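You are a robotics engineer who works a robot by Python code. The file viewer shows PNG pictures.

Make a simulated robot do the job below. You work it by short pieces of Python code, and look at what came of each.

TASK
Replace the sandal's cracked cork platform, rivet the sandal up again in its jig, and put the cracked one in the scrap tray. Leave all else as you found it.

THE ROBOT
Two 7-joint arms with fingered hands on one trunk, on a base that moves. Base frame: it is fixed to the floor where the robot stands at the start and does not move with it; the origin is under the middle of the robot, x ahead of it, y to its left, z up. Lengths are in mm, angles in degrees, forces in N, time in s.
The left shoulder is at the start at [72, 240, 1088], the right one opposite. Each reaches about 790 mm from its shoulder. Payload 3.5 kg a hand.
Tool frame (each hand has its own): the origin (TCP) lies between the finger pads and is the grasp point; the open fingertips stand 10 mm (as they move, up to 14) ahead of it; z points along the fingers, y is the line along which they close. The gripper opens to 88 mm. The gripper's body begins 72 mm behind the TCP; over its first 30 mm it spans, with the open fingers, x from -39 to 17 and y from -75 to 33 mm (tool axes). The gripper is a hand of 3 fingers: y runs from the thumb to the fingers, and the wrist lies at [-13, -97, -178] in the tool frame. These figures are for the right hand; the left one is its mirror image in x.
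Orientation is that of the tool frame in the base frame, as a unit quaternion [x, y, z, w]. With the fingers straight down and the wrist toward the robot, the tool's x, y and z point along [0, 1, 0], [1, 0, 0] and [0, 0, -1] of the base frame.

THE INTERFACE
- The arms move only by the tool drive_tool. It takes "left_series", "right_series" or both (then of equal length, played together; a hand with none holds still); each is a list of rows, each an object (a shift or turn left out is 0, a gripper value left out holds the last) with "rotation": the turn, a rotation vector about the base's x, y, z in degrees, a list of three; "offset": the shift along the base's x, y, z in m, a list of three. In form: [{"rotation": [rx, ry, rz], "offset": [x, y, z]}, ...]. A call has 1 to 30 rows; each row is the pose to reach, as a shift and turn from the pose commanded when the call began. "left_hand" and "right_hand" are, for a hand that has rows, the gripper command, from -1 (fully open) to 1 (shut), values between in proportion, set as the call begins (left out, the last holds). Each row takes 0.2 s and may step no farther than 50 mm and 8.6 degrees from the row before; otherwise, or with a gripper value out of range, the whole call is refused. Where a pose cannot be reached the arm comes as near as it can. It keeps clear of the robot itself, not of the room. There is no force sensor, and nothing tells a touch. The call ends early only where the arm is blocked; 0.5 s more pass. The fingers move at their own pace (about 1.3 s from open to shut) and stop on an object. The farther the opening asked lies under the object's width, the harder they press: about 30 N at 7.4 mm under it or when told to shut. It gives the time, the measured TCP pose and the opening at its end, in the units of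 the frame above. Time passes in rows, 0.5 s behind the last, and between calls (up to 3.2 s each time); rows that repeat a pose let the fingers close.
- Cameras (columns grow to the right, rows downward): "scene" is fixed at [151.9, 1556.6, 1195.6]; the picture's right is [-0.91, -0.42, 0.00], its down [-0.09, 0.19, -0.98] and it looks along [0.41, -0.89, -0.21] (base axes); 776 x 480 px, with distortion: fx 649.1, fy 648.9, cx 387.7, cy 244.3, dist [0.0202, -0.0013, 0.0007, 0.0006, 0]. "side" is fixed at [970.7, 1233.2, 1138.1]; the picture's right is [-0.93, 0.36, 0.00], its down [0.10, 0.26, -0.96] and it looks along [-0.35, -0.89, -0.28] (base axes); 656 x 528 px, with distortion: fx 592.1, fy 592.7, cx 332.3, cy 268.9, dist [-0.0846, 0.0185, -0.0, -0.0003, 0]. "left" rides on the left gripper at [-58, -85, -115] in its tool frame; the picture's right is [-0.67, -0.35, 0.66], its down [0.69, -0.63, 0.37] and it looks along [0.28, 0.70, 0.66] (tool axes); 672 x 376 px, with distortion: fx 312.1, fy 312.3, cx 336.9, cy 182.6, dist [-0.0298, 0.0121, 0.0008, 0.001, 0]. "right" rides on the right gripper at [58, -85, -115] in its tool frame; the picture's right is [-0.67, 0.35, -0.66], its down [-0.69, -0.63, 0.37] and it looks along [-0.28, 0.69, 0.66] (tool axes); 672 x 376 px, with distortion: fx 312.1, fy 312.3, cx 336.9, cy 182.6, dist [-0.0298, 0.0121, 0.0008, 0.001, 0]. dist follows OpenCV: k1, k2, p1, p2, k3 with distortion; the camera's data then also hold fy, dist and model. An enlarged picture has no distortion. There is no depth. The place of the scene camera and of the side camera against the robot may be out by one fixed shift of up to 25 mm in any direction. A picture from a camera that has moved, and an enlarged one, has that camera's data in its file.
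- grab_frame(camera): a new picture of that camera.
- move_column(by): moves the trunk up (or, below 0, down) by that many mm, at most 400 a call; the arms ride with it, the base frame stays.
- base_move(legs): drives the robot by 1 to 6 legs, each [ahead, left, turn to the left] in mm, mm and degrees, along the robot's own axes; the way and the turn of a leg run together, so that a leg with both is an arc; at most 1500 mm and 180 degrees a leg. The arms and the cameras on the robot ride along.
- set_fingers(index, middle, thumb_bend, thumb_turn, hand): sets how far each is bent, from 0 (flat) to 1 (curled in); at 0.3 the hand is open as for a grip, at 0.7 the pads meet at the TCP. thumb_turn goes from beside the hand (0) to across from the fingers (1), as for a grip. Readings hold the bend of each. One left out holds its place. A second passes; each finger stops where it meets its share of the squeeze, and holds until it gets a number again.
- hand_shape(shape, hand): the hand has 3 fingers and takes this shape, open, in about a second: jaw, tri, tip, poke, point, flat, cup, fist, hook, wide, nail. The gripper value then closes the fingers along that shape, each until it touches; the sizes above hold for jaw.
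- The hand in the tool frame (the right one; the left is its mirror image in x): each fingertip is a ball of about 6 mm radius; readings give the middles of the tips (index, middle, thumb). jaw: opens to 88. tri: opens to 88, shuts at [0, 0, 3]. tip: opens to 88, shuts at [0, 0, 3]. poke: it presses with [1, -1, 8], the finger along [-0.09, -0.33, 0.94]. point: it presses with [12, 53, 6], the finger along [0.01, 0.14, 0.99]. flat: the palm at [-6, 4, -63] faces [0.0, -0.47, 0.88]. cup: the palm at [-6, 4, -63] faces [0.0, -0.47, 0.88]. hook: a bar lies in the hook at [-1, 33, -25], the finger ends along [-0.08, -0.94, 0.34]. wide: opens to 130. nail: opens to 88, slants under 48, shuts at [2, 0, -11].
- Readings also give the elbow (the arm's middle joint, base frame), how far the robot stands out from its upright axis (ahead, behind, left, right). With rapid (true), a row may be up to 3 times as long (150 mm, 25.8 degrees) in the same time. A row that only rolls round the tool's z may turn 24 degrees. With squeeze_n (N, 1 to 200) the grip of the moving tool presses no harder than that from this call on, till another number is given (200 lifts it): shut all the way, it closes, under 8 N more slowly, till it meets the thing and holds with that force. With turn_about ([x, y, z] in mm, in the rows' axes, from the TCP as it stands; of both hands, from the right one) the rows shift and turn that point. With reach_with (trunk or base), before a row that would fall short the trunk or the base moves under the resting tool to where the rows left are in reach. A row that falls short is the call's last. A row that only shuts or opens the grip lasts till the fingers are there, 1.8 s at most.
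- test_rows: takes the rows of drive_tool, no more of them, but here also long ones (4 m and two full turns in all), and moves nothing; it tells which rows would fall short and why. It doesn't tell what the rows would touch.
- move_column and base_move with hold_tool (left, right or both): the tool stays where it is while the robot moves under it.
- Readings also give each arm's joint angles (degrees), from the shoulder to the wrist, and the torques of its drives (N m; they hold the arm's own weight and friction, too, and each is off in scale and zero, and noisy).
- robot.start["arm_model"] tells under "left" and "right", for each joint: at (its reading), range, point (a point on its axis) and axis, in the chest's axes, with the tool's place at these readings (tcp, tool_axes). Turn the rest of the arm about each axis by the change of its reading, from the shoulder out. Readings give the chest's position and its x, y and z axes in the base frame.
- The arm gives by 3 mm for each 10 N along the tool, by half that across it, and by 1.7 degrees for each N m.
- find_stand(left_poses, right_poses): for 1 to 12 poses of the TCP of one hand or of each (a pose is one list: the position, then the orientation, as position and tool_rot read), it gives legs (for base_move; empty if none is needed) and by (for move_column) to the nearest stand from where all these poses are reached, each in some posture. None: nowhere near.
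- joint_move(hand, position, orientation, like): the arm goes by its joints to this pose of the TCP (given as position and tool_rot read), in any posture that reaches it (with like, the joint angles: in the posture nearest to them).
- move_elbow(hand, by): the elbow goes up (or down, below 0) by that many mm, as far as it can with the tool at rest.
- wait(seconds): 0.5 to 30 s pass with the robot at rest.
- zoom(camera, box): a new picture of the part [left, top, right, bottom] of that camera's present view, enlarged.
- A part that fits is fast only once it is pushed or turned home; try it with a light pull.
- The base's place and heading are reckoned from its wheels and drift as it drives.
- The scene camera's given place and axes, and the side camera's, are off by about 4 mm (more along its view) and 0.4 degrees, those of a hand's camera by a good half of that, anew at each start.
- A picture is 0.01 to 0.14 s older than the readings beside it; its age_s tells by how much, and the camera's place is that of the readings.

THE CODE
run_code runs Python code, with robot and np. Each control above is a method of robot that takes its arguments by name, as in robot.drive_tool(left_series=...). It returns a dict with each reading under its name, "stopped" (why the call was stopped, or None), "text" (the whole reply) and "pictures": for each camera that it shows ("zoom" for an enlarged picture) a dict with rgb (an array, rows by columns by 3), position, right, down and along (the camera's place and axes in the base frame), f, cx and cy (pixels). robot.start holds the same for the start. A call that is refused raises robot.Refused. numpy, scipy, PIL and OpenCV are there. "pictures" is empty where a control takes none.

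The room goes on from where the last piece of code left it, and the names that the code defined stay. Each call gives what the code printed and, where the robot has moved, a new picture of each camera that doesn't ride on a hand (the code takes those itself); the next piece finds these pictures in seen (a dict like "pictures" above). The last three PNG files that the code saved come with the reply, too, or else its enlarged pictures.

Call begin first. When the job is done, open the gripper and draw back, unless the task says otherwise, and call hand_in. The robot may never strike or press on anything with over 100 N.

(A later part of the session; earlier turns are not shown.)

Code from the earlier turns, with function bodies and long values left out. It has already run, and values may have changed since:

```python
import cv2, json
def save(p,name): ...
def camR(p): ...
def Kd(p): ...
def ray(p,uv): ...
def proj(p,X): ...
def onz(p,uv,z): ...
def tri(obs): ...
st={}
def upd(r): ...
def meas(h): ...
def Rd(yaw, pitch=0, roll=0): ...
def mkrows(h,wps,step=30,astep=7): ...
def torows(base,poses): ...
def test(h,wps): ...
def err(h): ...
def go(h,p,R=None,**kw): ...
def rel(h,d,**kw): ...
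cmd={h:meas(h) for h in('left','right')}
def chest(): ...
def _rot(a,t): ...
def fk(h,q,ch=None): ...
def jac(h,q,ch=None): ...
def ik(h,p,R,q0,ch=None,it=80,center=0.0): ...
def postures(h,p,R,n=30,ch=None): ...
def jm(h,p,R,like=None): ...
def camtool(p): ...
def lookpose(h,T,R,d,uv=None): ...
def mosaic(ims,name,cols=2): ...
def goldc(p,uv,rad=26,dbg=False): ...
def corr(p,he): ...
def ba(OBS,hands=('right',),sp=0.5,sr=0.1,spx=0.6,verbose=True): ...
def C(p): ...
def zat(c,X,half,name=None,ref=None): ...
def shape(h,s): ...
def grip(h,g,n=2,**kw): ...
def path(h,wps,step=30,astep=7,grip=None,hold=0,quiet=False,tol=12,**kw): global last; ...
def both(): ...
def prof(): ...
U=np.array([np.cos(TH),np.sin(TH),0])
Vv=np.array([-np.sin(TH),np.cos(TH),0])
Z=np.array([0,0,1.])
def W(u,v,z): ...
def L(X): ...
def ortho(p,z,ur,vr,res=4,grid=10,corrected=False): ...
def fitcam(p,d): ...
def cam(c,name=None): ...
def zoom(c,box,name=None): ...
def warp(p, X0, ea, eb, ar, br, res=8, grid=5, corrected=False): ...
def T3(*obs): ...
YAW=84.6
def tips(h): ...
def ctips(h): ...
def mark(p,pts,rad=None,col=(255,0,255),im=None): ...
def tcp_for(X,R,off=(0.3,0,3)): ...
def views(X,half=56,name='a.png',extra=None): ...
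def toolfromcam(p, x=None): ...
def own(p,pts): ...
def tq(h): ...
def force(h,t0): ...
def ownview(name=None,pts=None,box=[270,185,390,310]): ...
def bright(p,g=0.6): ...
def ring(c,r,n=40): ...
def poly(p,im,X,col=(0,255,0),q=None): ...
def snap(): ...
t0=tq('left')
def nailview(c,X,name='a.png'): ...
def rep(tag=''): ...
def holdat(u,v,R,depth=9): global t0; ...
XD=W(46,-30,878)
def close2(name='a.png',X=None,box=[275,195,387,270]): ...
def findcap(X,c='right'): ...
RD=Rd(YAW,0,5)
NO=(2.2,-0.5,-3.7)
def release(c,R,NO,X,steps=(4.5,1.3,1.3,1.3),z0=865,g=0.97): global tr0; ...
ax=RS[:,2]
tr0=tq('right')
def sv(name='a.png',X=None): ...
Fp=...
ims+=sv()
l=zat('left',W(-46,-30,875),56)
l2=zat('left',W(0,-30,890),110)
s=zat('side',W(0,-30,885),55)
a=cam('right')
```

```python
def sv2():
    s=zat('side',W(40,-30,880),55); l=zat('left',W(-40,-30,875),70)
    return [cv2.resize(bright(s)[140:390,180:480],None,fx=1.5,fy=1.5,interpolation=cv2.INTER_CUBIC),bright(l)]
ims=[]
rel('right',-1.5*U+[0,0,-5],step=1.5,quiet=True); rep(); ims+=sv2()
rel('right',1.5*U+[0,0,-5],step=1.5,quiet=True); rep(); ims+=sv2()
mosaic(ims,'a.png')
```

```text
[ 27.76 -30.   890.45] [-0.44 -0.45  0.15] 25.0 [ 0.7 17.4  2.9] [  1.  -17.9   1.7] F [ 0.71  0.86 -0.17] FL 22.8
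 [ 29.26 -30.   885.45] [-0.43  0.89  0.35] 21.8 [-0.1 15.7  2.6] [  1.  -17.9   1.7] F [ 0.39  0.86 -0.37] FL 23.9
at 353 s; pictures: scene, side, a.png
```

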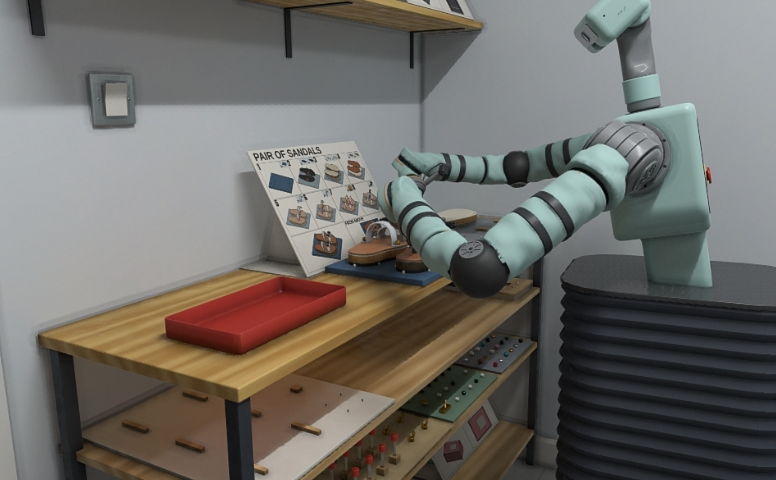

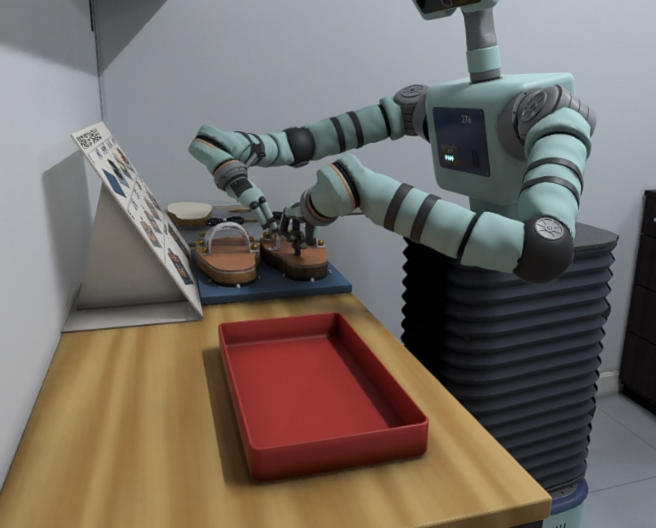

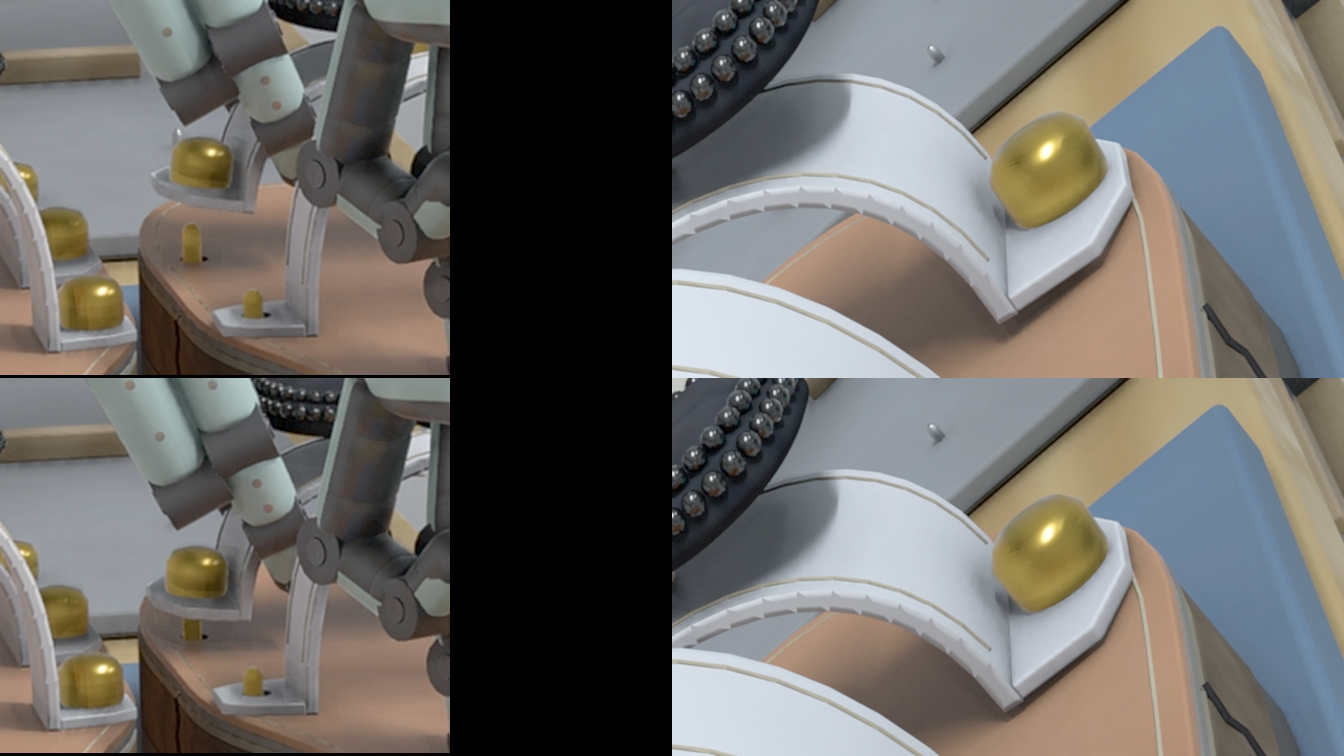

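```python
ims=[]
def sv3():
    s=zat('side',W(40,-30,880),55); a=zoom('right',[290,190,402,290])
    return [cv2.resize(bright(s)[200:340,230:400],None,fx=2.7,fy=2.7,interpolation=cv2.INTER_CUBIC),bright(a)]
for i in range(3):
    rel('right',0.3*U+[0,0,-2],step=0.7,quiet=True); rep(); ims+=sv3()
mosaic(ims,'a.png')
```

```text
[ 29.56 -30.   883.45] [0.37 0.22 0.55] 18.6 [-0.1 15.7  2.6] [ -0.2 -18.9   2.4] F [ 0.7  0.5 -0.5] FL 22.8
 [ 29.86 -30.   881.45] [-0.13  0.95  0.85] 18.1 [-0.1 15.7  2.6] [ -0.5 -17.8   3.3] F [ 0.1  -0.93  0.27] FL 22.1
 [ 30.16 -30.   879.45] [0.27 1.17 0.55] 19.8 [-0.1 15.7  2.6] [  0.3 -17.    1.5] F [ 0.17 -0.68  0.48] FL 21.7
at 356 s; pictures: scene, side, a.png
```

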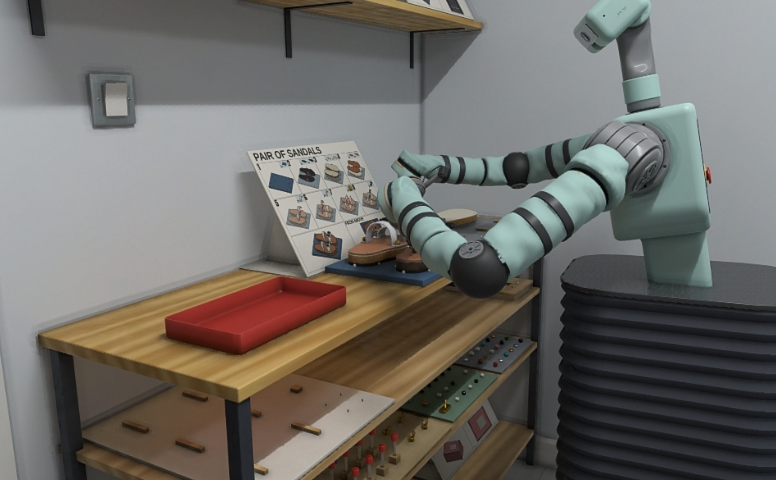

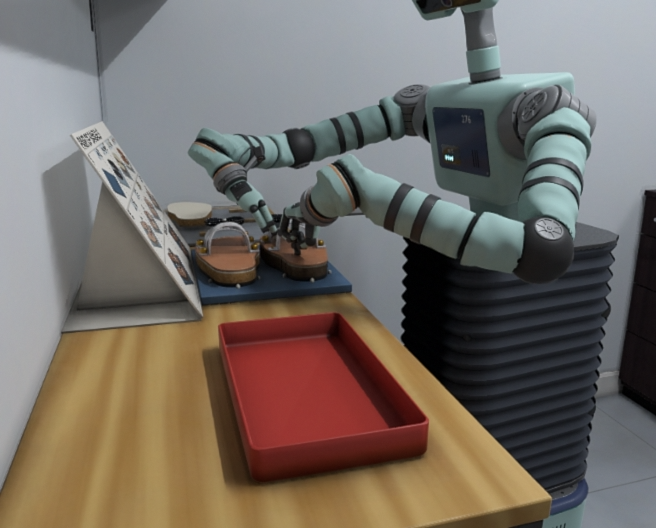

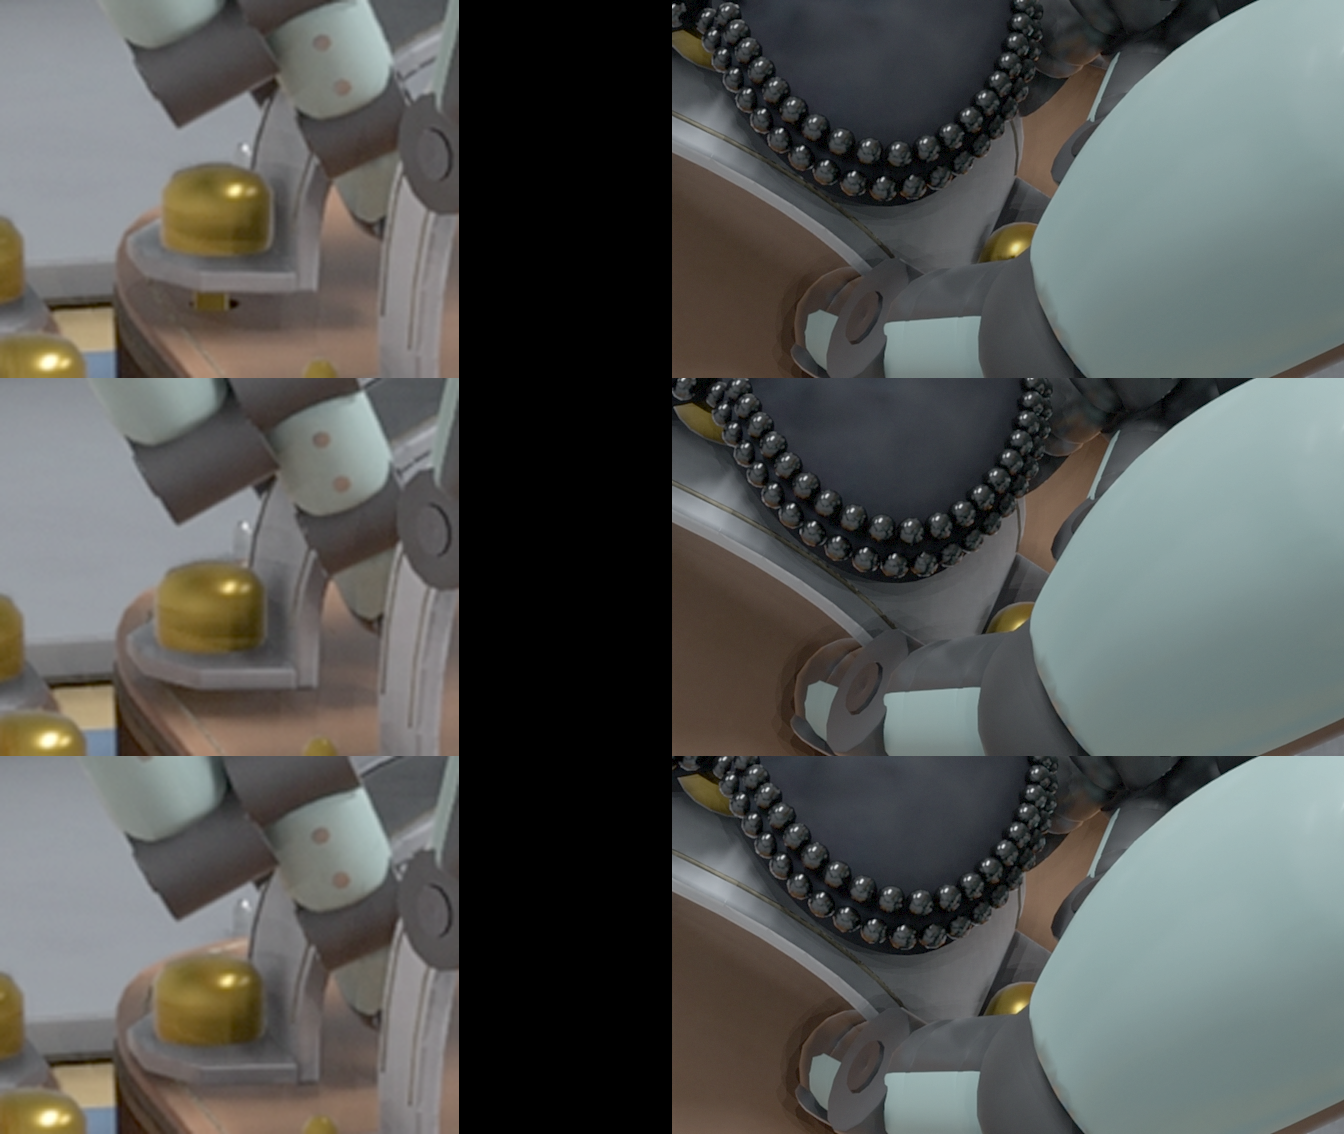

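```python
grip('right',-0.05,n=4,squeeze_n=20)
rel('right',-30*ax,step=6,quiet=True); rel('right',-50*ax,step=15,quiet=True)
rel('left',(0,0,8),step=2); print(force('left',t0),st['left_fingertips'])
go('right',W(60,-30,965),RD,quiet=True)
shape('right','nail'); grip('right',0.6,n=4,squeeze_n=20)
go('right',tcp_for(W(62,-30,905),RD,NO),RD,hold=1,quiet=True)
x,rr,a=findcap(W(46,-30,871.8)); print(x,rr)
s=zat('side',W(46,-30,878),55)
mosaic([bright(a),bright(warp(s,W(0,-30,0),-U,Z,(-65,-20),(858,890),res=14),0.7)],'a.png')
```

```text
right grip -0.05 w 44.8 [[0.0, 29.6, 3.0], [-6.7, -4.0, -40.3], [0.3, -30.1, 2.4]] [0.49, 0.94, 0.5, 1.0]
left at [682.3 298.5 869.6] err [-0.74 -0.2   2.28] [-0.05  0.01 -0.02] w 0.0
[-0.24  0.54  5.61] [[-3.1, -7.4, -2.0], [6.9, -2.9, -40.7], [-4.9, -3.1, -34.2]]
nail [[-0.4, 47.9, 2.0], [-6.7, -4.0, -40.3], [0.6, -49.6, 1.1]] 85.9 [0.31, 0.94, 0.33, 0.98]
right grip 0.6 w 17.7 [[1.8, 14.9, -10.6], [-6.4, -3.8, -40.0], [2.4, -14.6, -11.5]] [0.72, 0.93, 0.5, 1.0]
[ 46.88 -29.66 871.8 ] 74.38421639975647
at 368 s; pictures: scene, side, a.png
```

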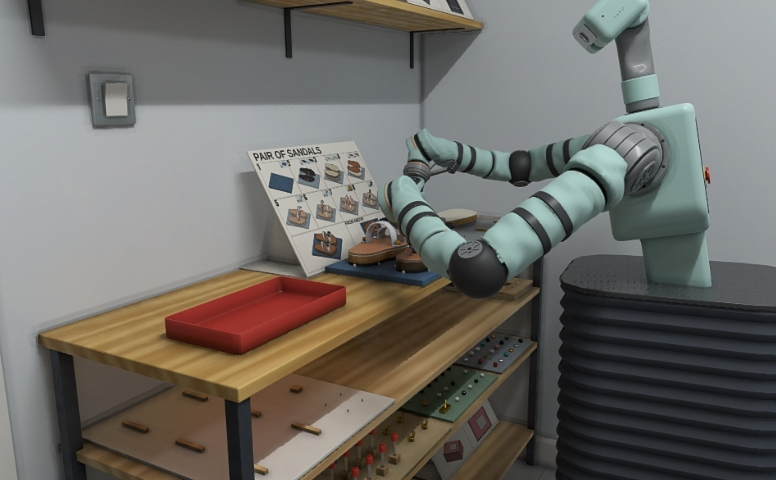

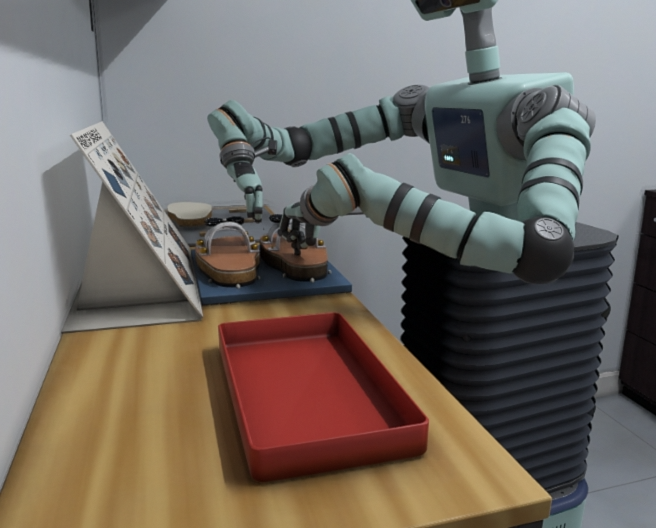

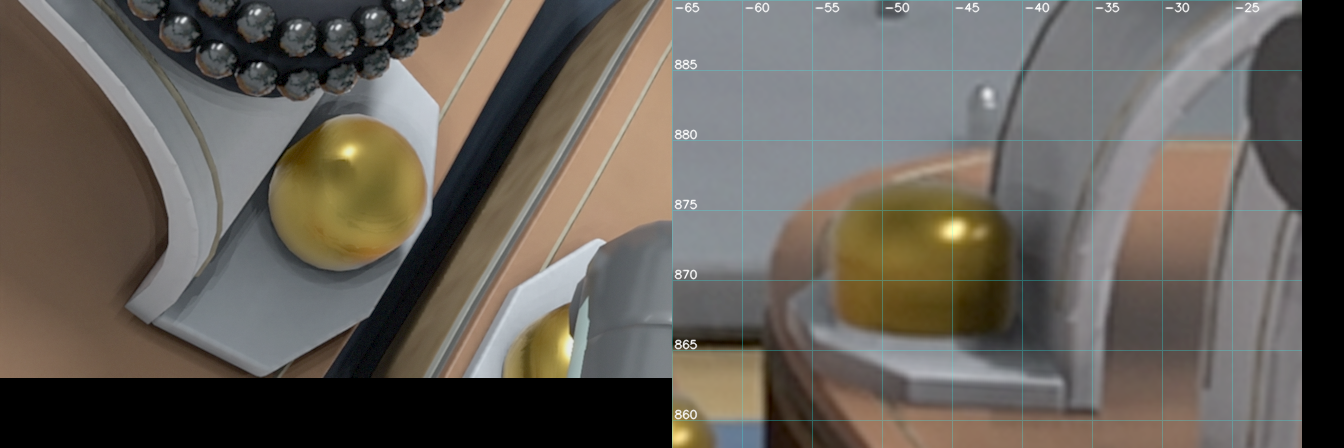

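```python
path('right',[(tcp_for(W(48,-29.8,895),RD,NO),RD),(tcp_for(W(46.7,-29.8,885),RD,NO),RD)],step=12,quiet=True)
go('right',tcp_for(W(46.7,-29.8,870),RD,NO),RD,step=5,quiet=True); tr0=tq('right')
go('right',tcp_for(W(46.7,-29.8,865.3),RD,NO),RD,step=2,quiet=True); rep(); ims=close2(X=XD)
grip('right',0.9,n=4,squeeze_n=3); rep(); ims+=close2(X=XD)
for dz in(2,2):
    rel('right',(0,0,dz),step=1,quiet=True); rep()
ims+=close2(X=XD); mosaic(ims,'a.png')
```

```text
[ 48.57 -29.3  861.42] [ 0.38 -0.39  2.28] 17.7 [  1.8  14.9 -10.6] [  2.  -14.6 -11.5] F [-0.79 -1.41  2.48] FL 7.2
right grip 0.9 w 10.3 [[1.5, 10.3, -12.0], [-7.2, -2.9, -44.7], [2.2, -12.5, -12.3]] [0.74, 0.96, 0.5, 1.0]
 [ 48.57 -29.3  861.42] [-1.02  0.21  0.68] 10.3 [  1.5  10.3 -12. ] [  2.2 -12.5 -12.3] F [0.91 1.2  2.06] FL 6.0
 [ 48.57 -29.3  863.42] [ 0.38  1.91 -1.12] 9.3 [ 1.1  9.5 -9.5] [  2.2 -12.5 -12.3] F [ 0.42  1.92 -0.8 ] FL 6.8
 [ 48.57 -29.3  865.42] [ 0.28  1.31 -0.22] 8.8 [  3.    8.  -11.7] [  1.9 -11.2 -12.9] F [-0.16  0.13 -0.57] FL 6.9
at 374 s; pictures: scene, side, a.png
```

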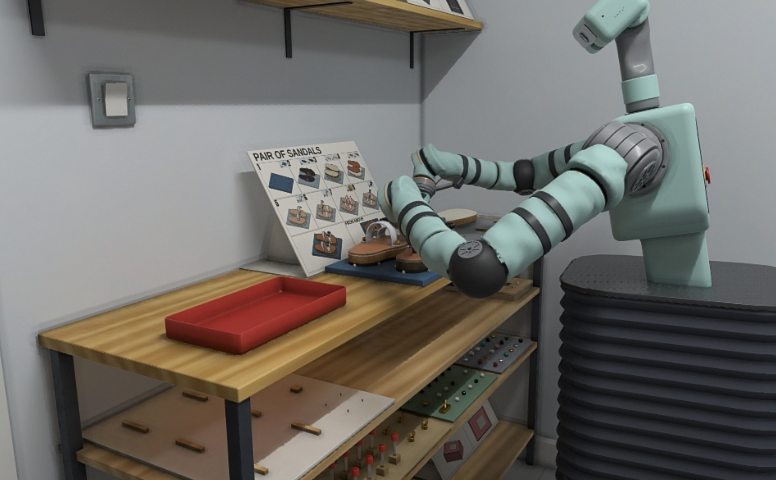

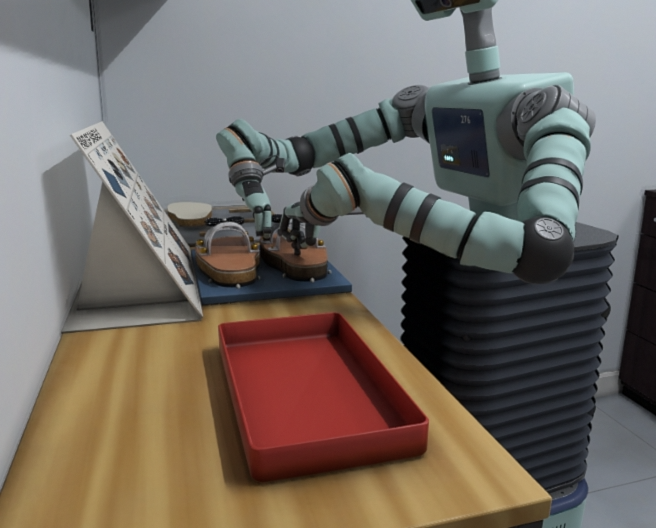

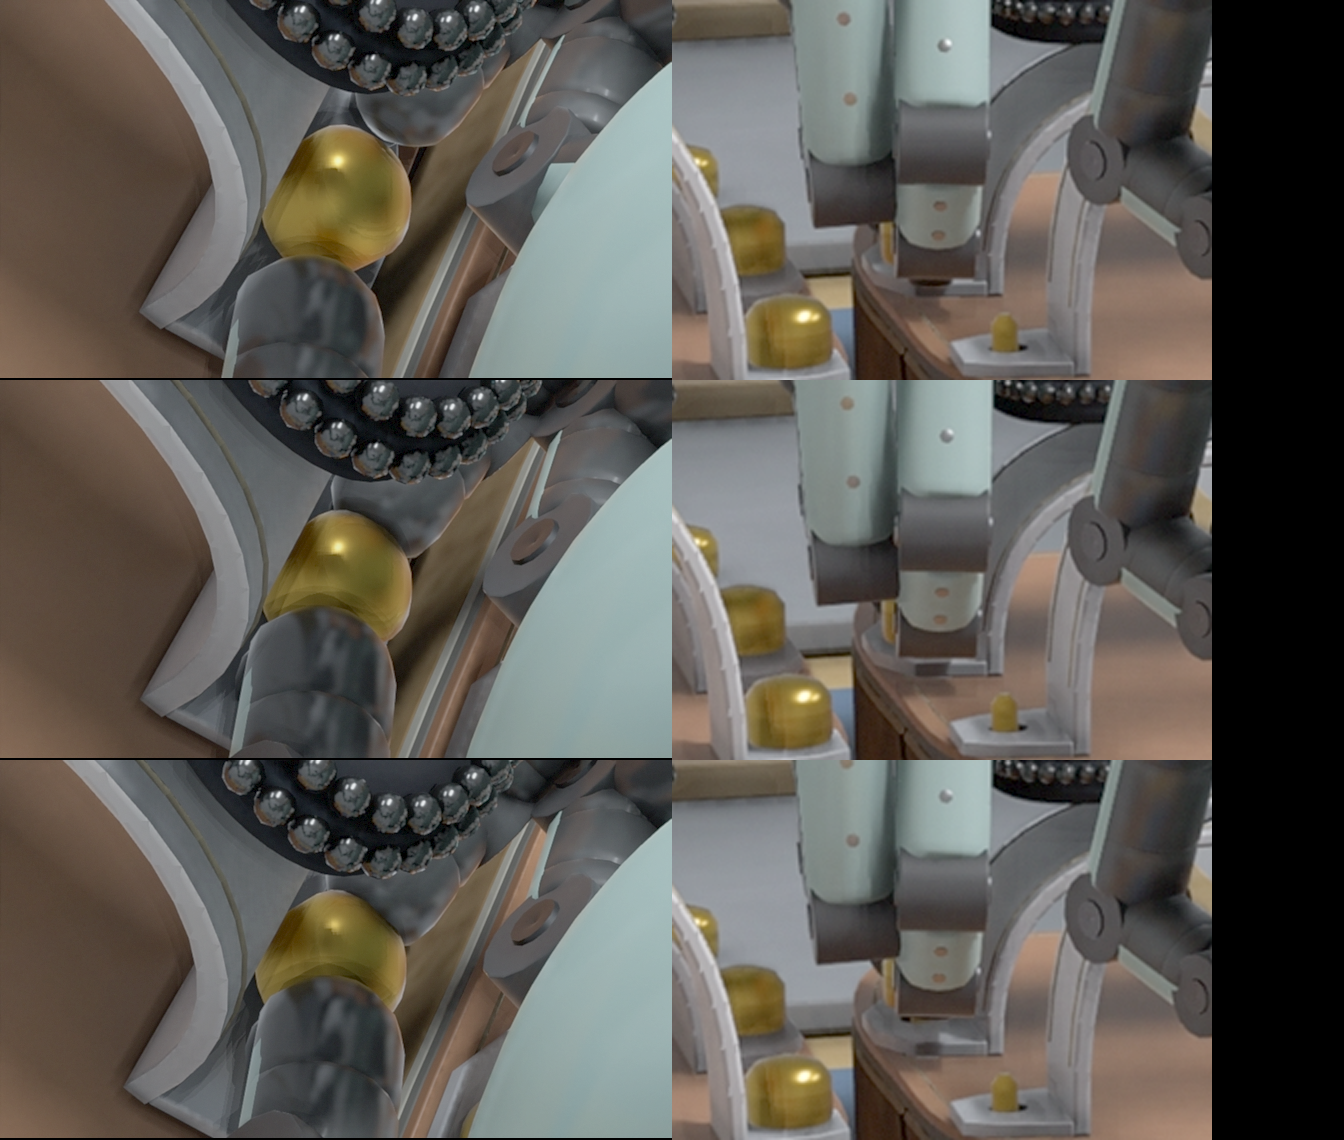

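```python
grip('right',0.9,n=2,squeeze_n=5); rep(); ims=[]
rel('right',(0,0,3),step=1,quiet=True); rep(); ims+=close2(X=XD)
rel('right',(0,0,5),step=1.5,quiet=True); rep(); ims+=close2(X=XD); mosaic(ims,'a.png')
```

```text
right grip 0.9 w 6.2 [[3.1, 7.7, -9.6], [-6.5, -3.1, -47.2], [1.9, -11.2, -12.9]] [0.74, 0.99, 0.5, 1.0]
 [ 48.57 -29.3  865.42] [0.38 1.41 0.18] 6.2 [ 3.1  7.7 -9.6] [  1.9 -11.2 -12.9] F [-0.21 -0.73  0.74] FL 7.3
 [ 48.57 -29.3  868.42] [0.38 0.71 0.28] 6.2 [ 3.1  7.7 -9.6] [  1.5 -10.7 -11.8] F [-1.27 -1.25  0.6 ] FL 7.3
 [ 48.57 -29.3  873.42] [-0.72  1.51 -0.52] 6.2 [ 3.1  7.7 -9.6] [  1.5 -10.7 -11.8] F [-0.13  0.48 -0.74] FL 7.6
at 377 s; pictures: scene, side, a.png
```

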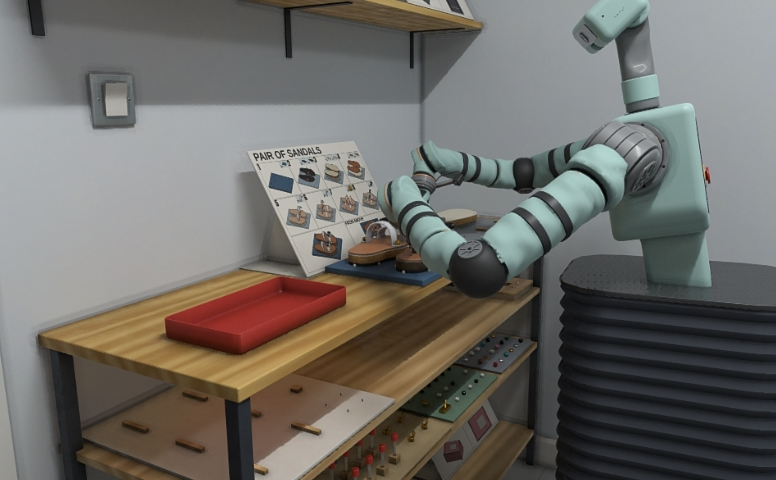

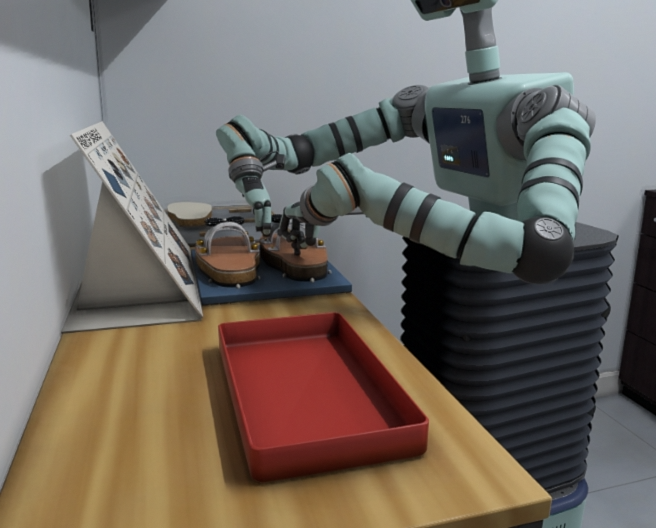

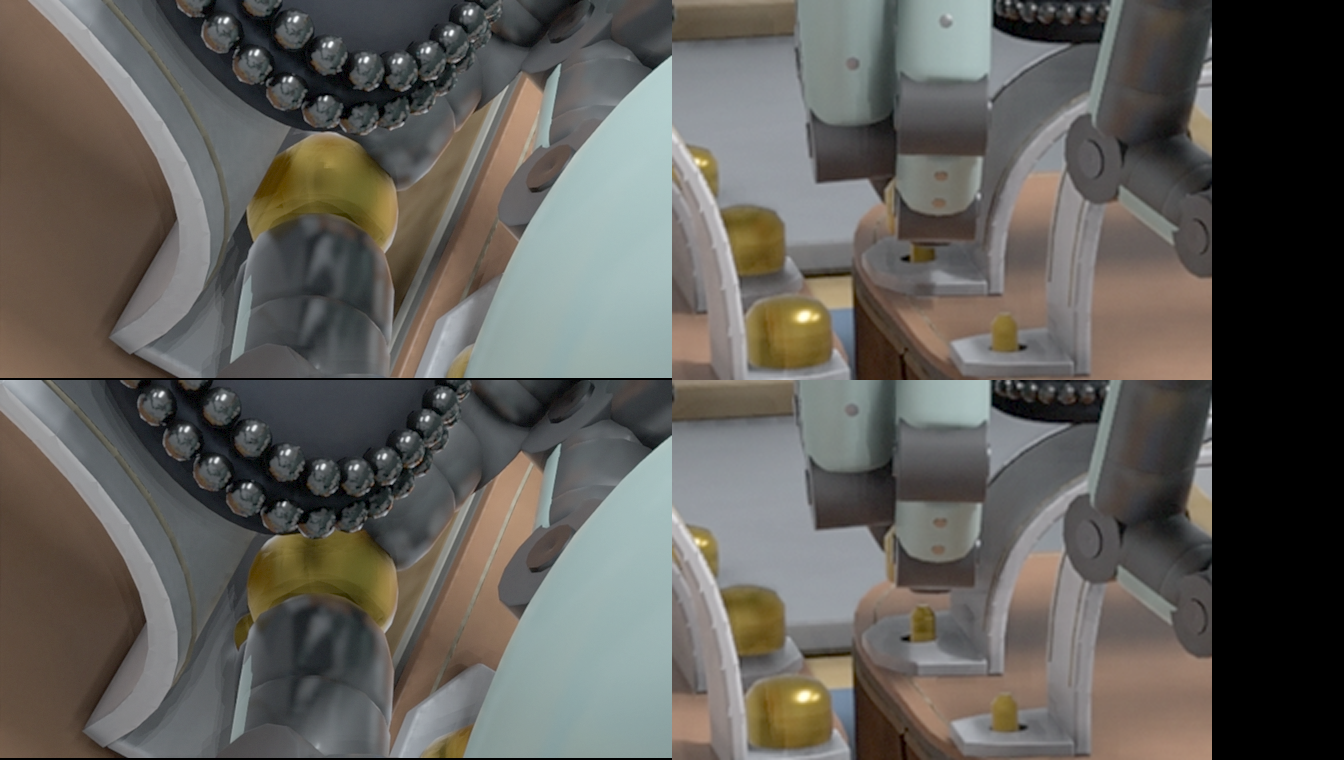

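```python
path('right',[(cmd['right'][0]+2*U+[0,0,12],None),(cmd['right'][0]+8*U+[0,0,40],None),(W(58,-30,945),None)],step=12,quiet=True)
tgt=np.array([56.4+1.9,-301.2+1.0])
path('right',[(W(58,-120,945),None),(W(*tgt,900),None),(W(*tgt,845),None)],step=20,hold=1,quiet=True)
go('right',W(*tgt,835),step=5,quiet=True); tr0=tq('right'); rep()
bx=[275,195,387,270]
ims=[bright(zoom('right',bx))]
for z in(831,829,827,825.5):
    go('right',W(*tgt,z),step=2,quiet=True); rep()
    if z in(829,825.5): ims.append(bright(zoom('right',bx)))
mosaic(ims,'a.png')
```

```text
[  58.3 -300.2  835. ] [-0.42  0.72  0.3 ] 6.5 [  3.9   9.2 -10.5] [  2.1 -11.  -11.3] F [-0. -0. -0.] FL 6.5
 [  58.3 -300.2  831. ] [ 0.38  0.22 -0.7 ] 6.5 [  3.9   9.2 -10.5] [  2.1 -11.  -11.3] F [ 1.41  1.1  -1.18] FL 6.6
 [  58.3 -300.2  829. ] [ 0.48  0.92 -0.2 ] 6.5 [  3.9   9.2 -10.5] [  2.1 -11.  -11.3] F [0.33 0.01 0.43] FL 6.4
 [  58.3 -300.2  827. ] [-0.52  0.82  0.6 ] 6.7 [  3.9   9.2 -10.5] [  2.1 -11.  -11.3] F [-0.47 -0.65  0.58] FL 6.5
 [  58.3 -300.2  825.5] [ 0.38 -0.28 -1.1 ] 6.7 [  3.9   9.2 -10.5] [  2.1 -11.  -11.3] F [-1.12 -0.57  0.19] FL 6.8
at 387 s; pictures: scene, side, a.png
```

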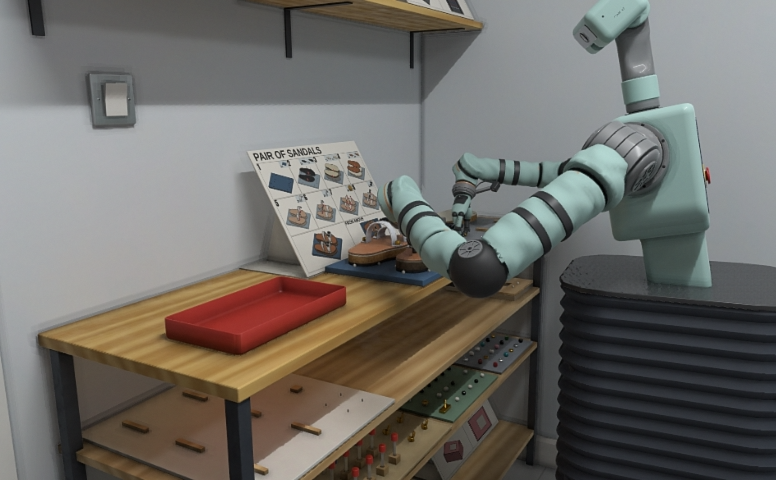

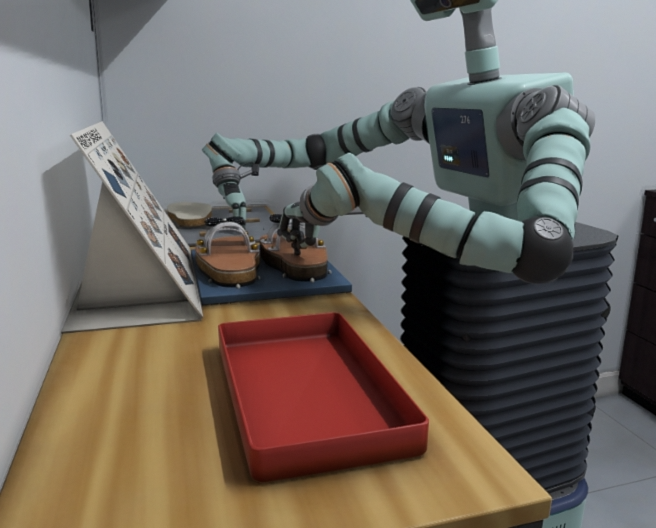

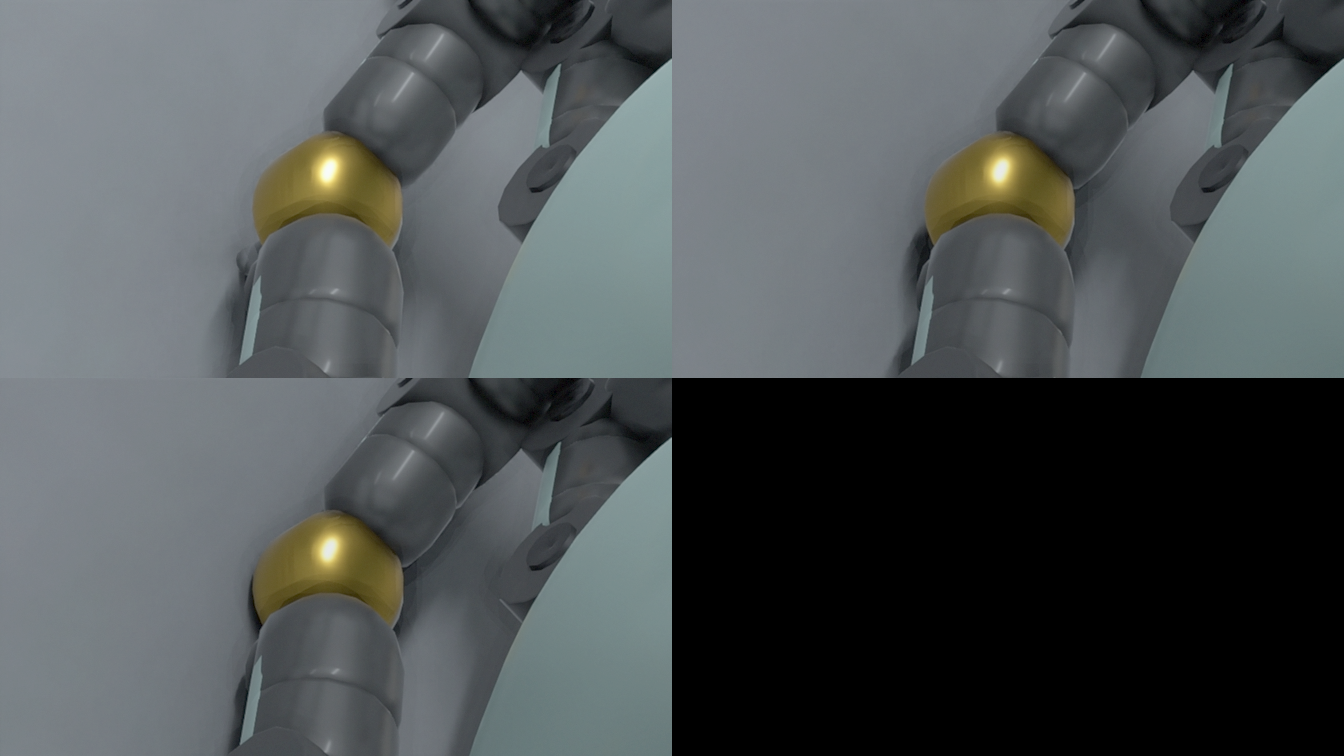

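```python
grip('right',0.6,n=3,squeeze_n=10)
rel('right',(0,0,25),step=8,quiet=True); rel('right',20*U+[0,0,15],quiet=True)
x,rr,a=findcap(W(56.4,-301.2,832.3)); print(x,rr); i1=bright(a)
RB=Rd(YAW,0,-20); NB=(2.2,-0.7,-7)   # point between nail and ball
path('right',[(W(60,-280,930),RD),(W(-20,-130,960),RB),(tcp_for(W(-50,-30,935),RB,NB),RB),(tcp_for(W(-46,-30,895),RB,NB),RB)],step=20,quiet=True,hold=1)
x,rr,a=findcap(W(-46,-30,871.8),'left'); print(x,rr)
x2,rr,a2=findcap(W(-46,-30,871.8),'right'); print(x2,rr)
s=zat('side',W(-46,-30,878),55)
mosaic([i1,bright(a),bright(a2),bright(s)],'a.png')
```

```text
right grip 0.6 w 17.3 [[2.0, 15.3, -9.9], [-7.3, -2.5, -40.1], [2.3, -14.9, -12.1]] [0.71, 0.93, 0.5, 1.0]
[  57.2  -301.25  832.3 ] 73.44744348544722
[-43.64 -30.99 871.8 ] 65.11823894397985
[-44.94 -30.65 871.8 ] 78.57200875267833
at 397 s; pictures: scene, side, a.png
```

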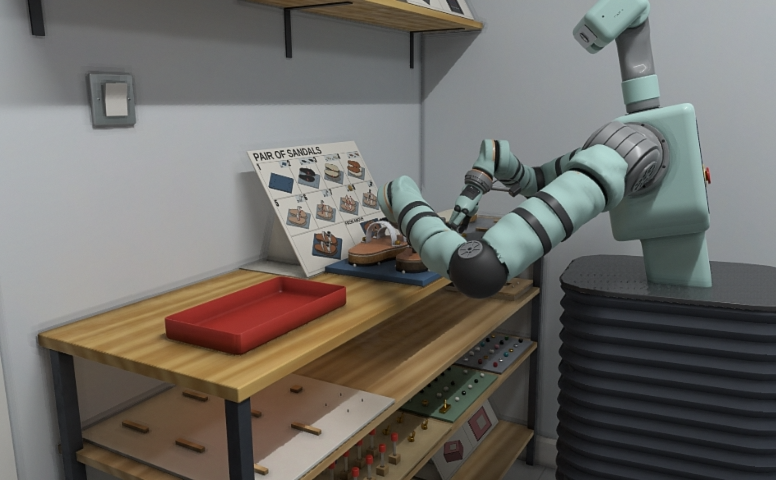

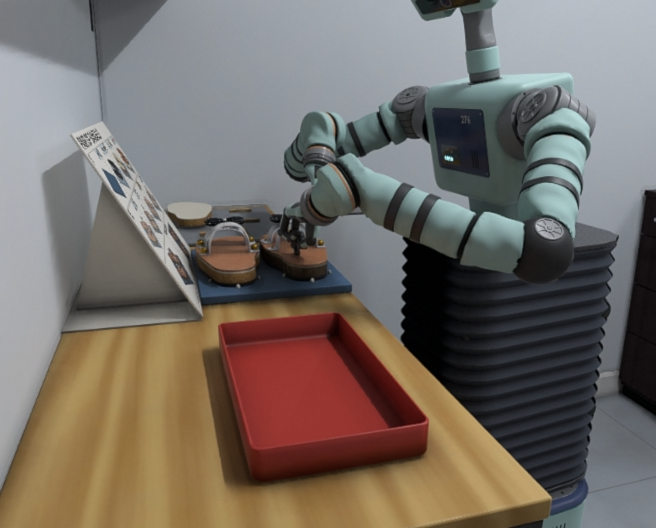

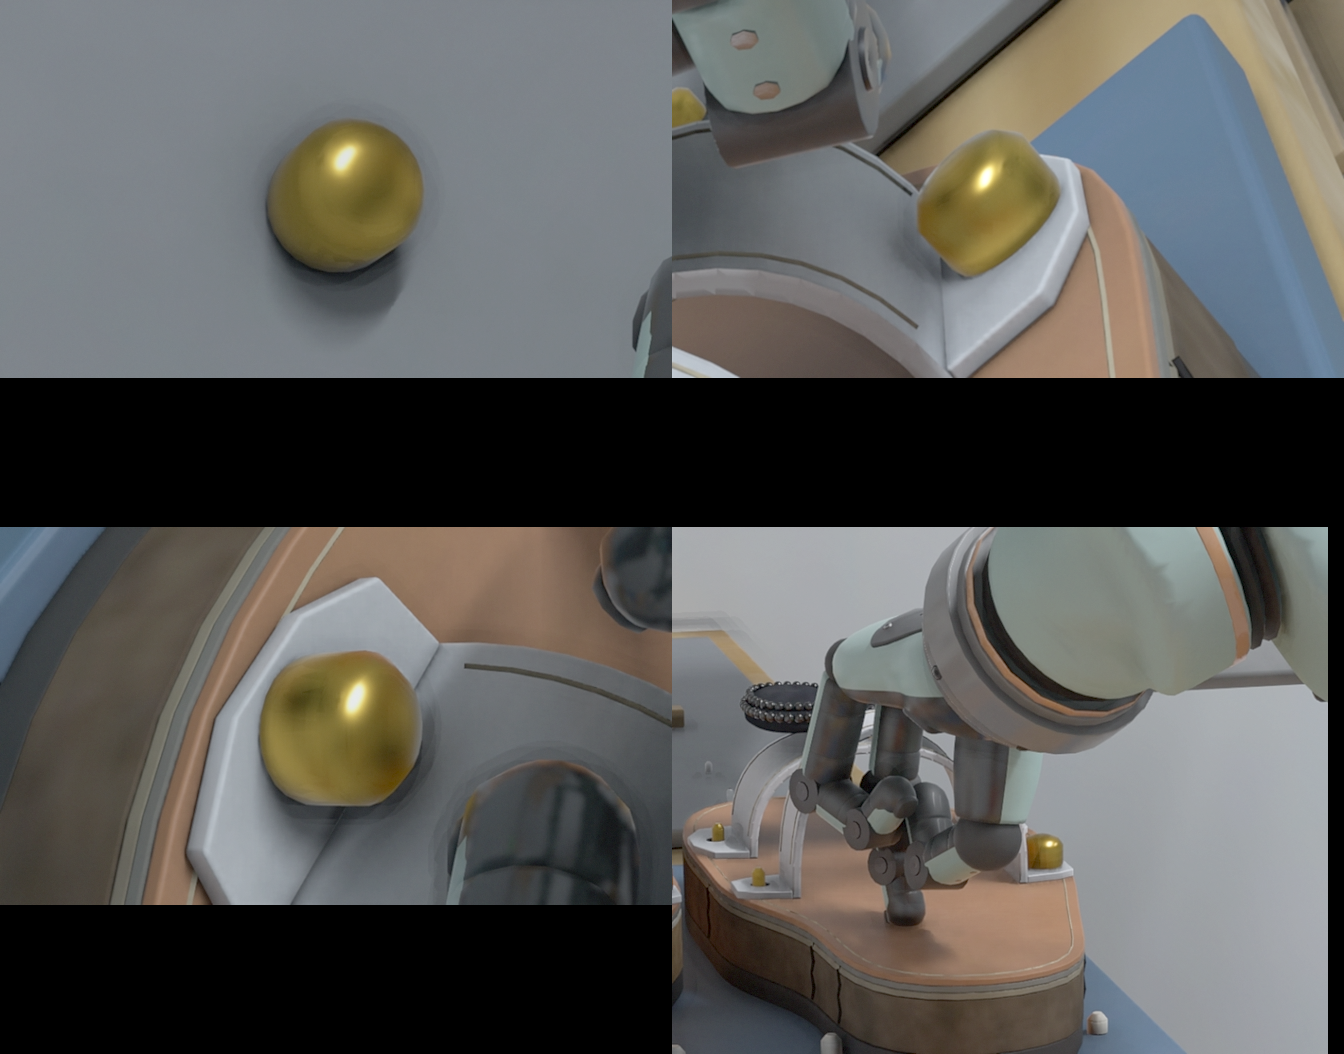

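```python
def lv(X,bx=[275,195,387,270]): return [bright(zoom('right',bx)),bright(zat('left',X,56))]
XB=W(-45,-30,875)
go('right',tcp_for(W(-45.2,-30.2,880),RB,NB),RB,step=6,quiet=True); tr0=tq('right')
for z in(874,871.5,869.8):
    go('right',tcp_for(W(-45.2,-30.2,z),RB,NB),RB,step=2,quiet=True); rep()
ims=lv(XB)
grip('right',0.9,n=4,squeeze_n=3); rep(); ims+=lv(XB)
for dz in(2,2):
    rel('right',(0,0,dz),step=1,quiet=True); rep()
ims+=lv(XB); mosaic(ims,'a.png')
```

```text
[-40.74 -29.5  868.17] [ 0.11  0.   -0.27] 17.3 [ 2.  15.3 -9.9] [  2.3 -14.9 -12.1] F [-0.13  0.11  0.45] FL 6.7
 [-40.74 -29.5  865.67] [-0.49  0.1   0.53] 17.3 [ 2.  15.3 -9.9] [  2.3 -14.9 -12.1] F [-0.34 -0.46  0.38] FL 7.4
 [-40.74 -29.5  863.97] [0.61 0.4  1.33] 18.0 [ 2.  15.3 -9.9] [  2.3 -14.9 -12.1] F [1.27 2.35 1.75] FL 6.7
right grip 0.9 w 7.3 [[2.7, 9.2, -9.8], [-7.1, -2.7, -43.7], [2.7, -12.0, -11.8]] [0.74, 0.97, 0.5, 1.0]
 [-40.74 -29.5  863.97] [0.31 0.5  1.33] 7.3 [ 2.7  9.2 -9.8] [  2.7 -12.  -11.8] F [-0.03  1.24  2.3 ] FL 8.8
 [-40.74 -29.5  865.97] [ 0.01  0.   -0.17] 6.5 [  2.2   8.2 -10.7] [  2.7 -12.  -11.8] F [-0.08  3.17 -0.91] FL 9.1
 [-40.74 -29.5  867.97] [ 0.21  0.1  -1.57] 6.3 [  3.5   9.  -10.1] [  2.1 -10.4 -11.2] F [ 0.47  2.36 -1.27] FL 8.8
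at 404 s; pictures: scene, side, a.png
```

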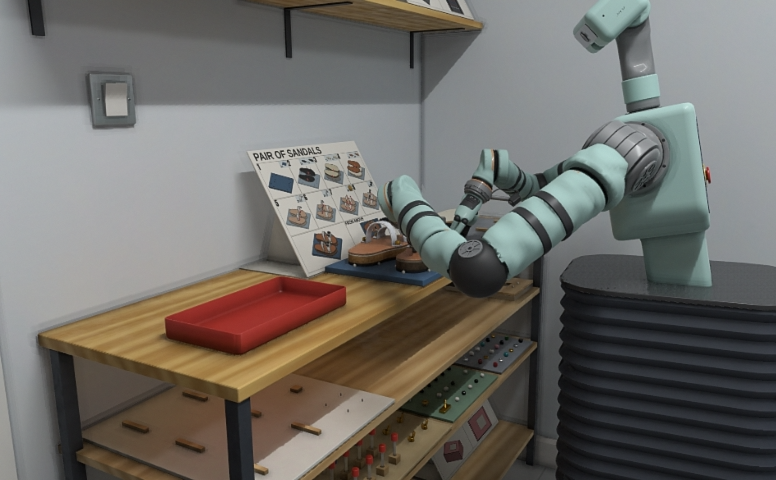

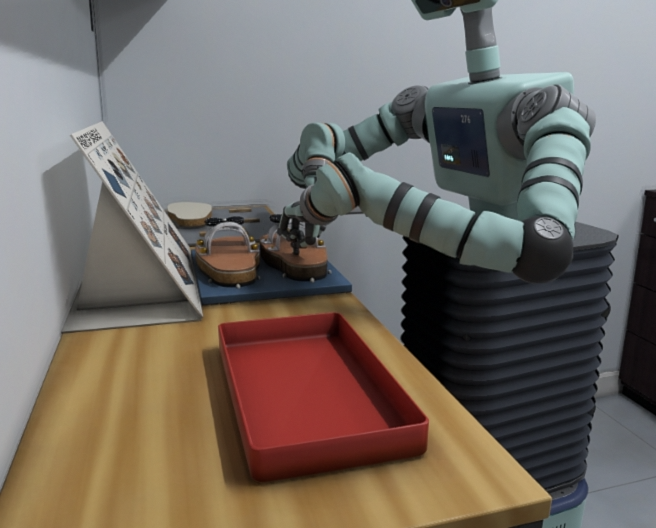

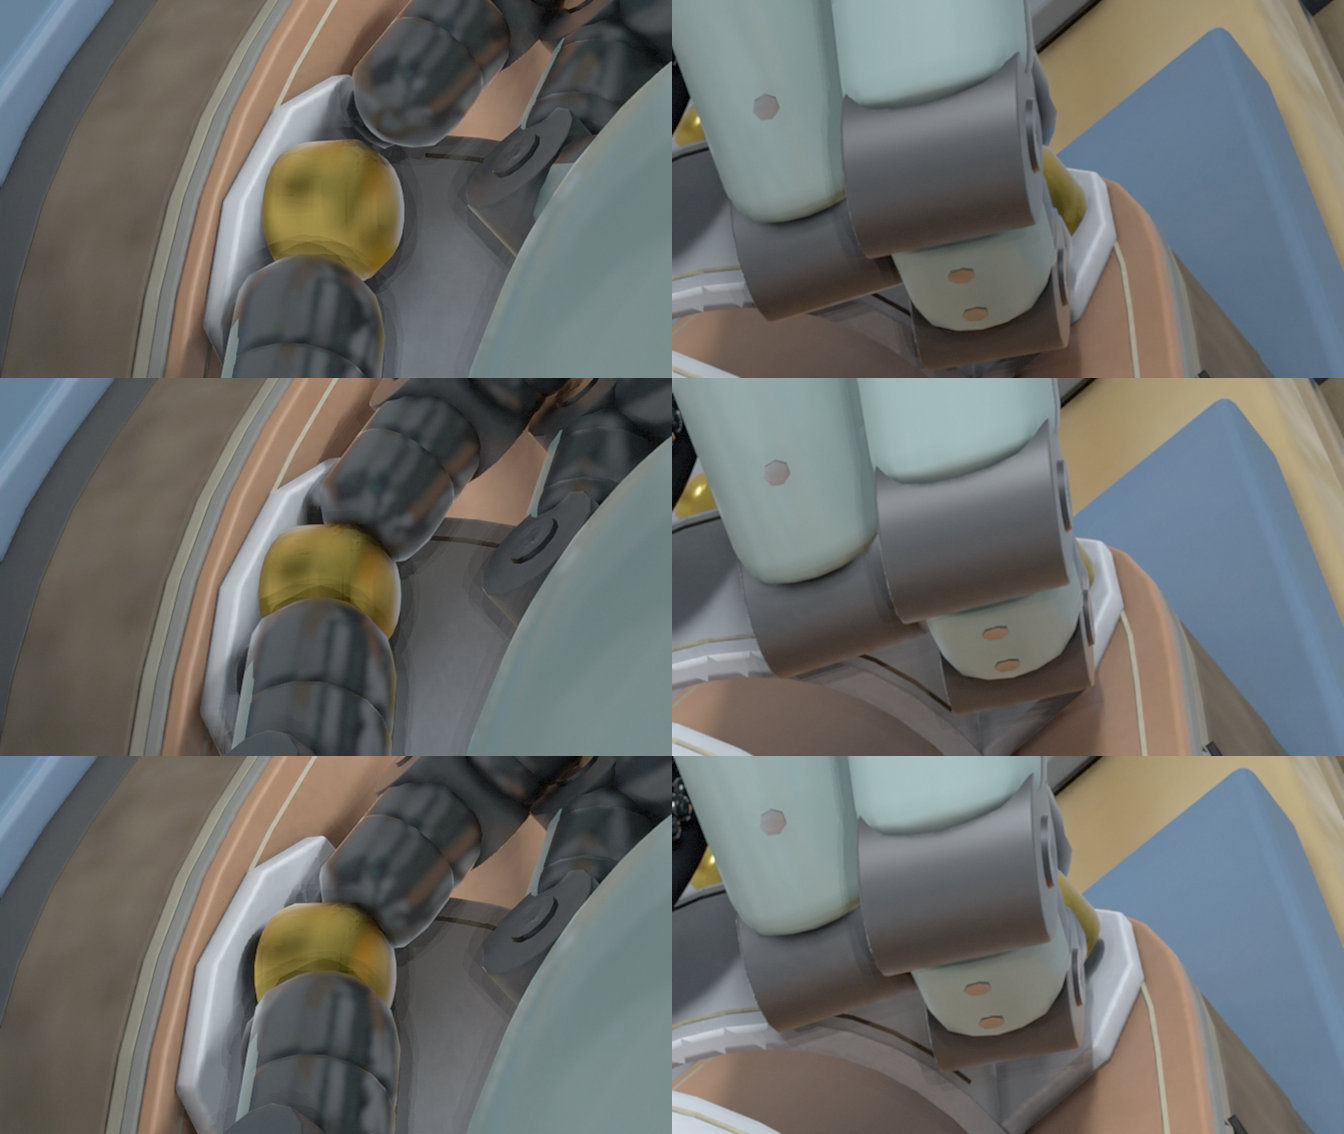

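```python
rel('right',0.6*Vv,quiet=True); grip('right',0.9,n=3,squeeze_n=5); rep(); ims=lv(XB)
rel('right',(0,0,2),step=1,quiet=True); rep(); ims+=lv(XB)
rel('right',(0,0,3),step=1,quiet=True); rep(); ims+=lv(XB); mosaic(ims,'a.png')
```

```text
right grip 0.9 w 5.8 [[3.5, 9.0, -10.1], [-6.2, -3.1, -46.8], [1.8, -10.7, -11.1]] [0.74, 0.99, 0.5, 1.0]
 [-40.74 -28.9  867.97] [ 0.35 -0.29 -1.67] 5.8 [  3.5   9.  -10.1] [  1.8 -10.7 -11.1] F [-1.51  0.35  0.04] FL 9.4
 [-40.74 -28.9  869.97] [ 0.95 -0.99  0.33] 5.7 [ 3.2  8.7 -9.7] [  1.8 -10.7 -11.1] F [ 0.48  1.63 -0.41] FL 9.5
 [-40.74 -28.9  872.97] [-0.85 -0.79  0.03] 5.7 [ 3.2  8.7 -9.7] [  1.8 -10.7 -11.1] F [-0.08  1.3  -0.41] FL 9.6
at 407 s; pictures: scene, side, a.png
```

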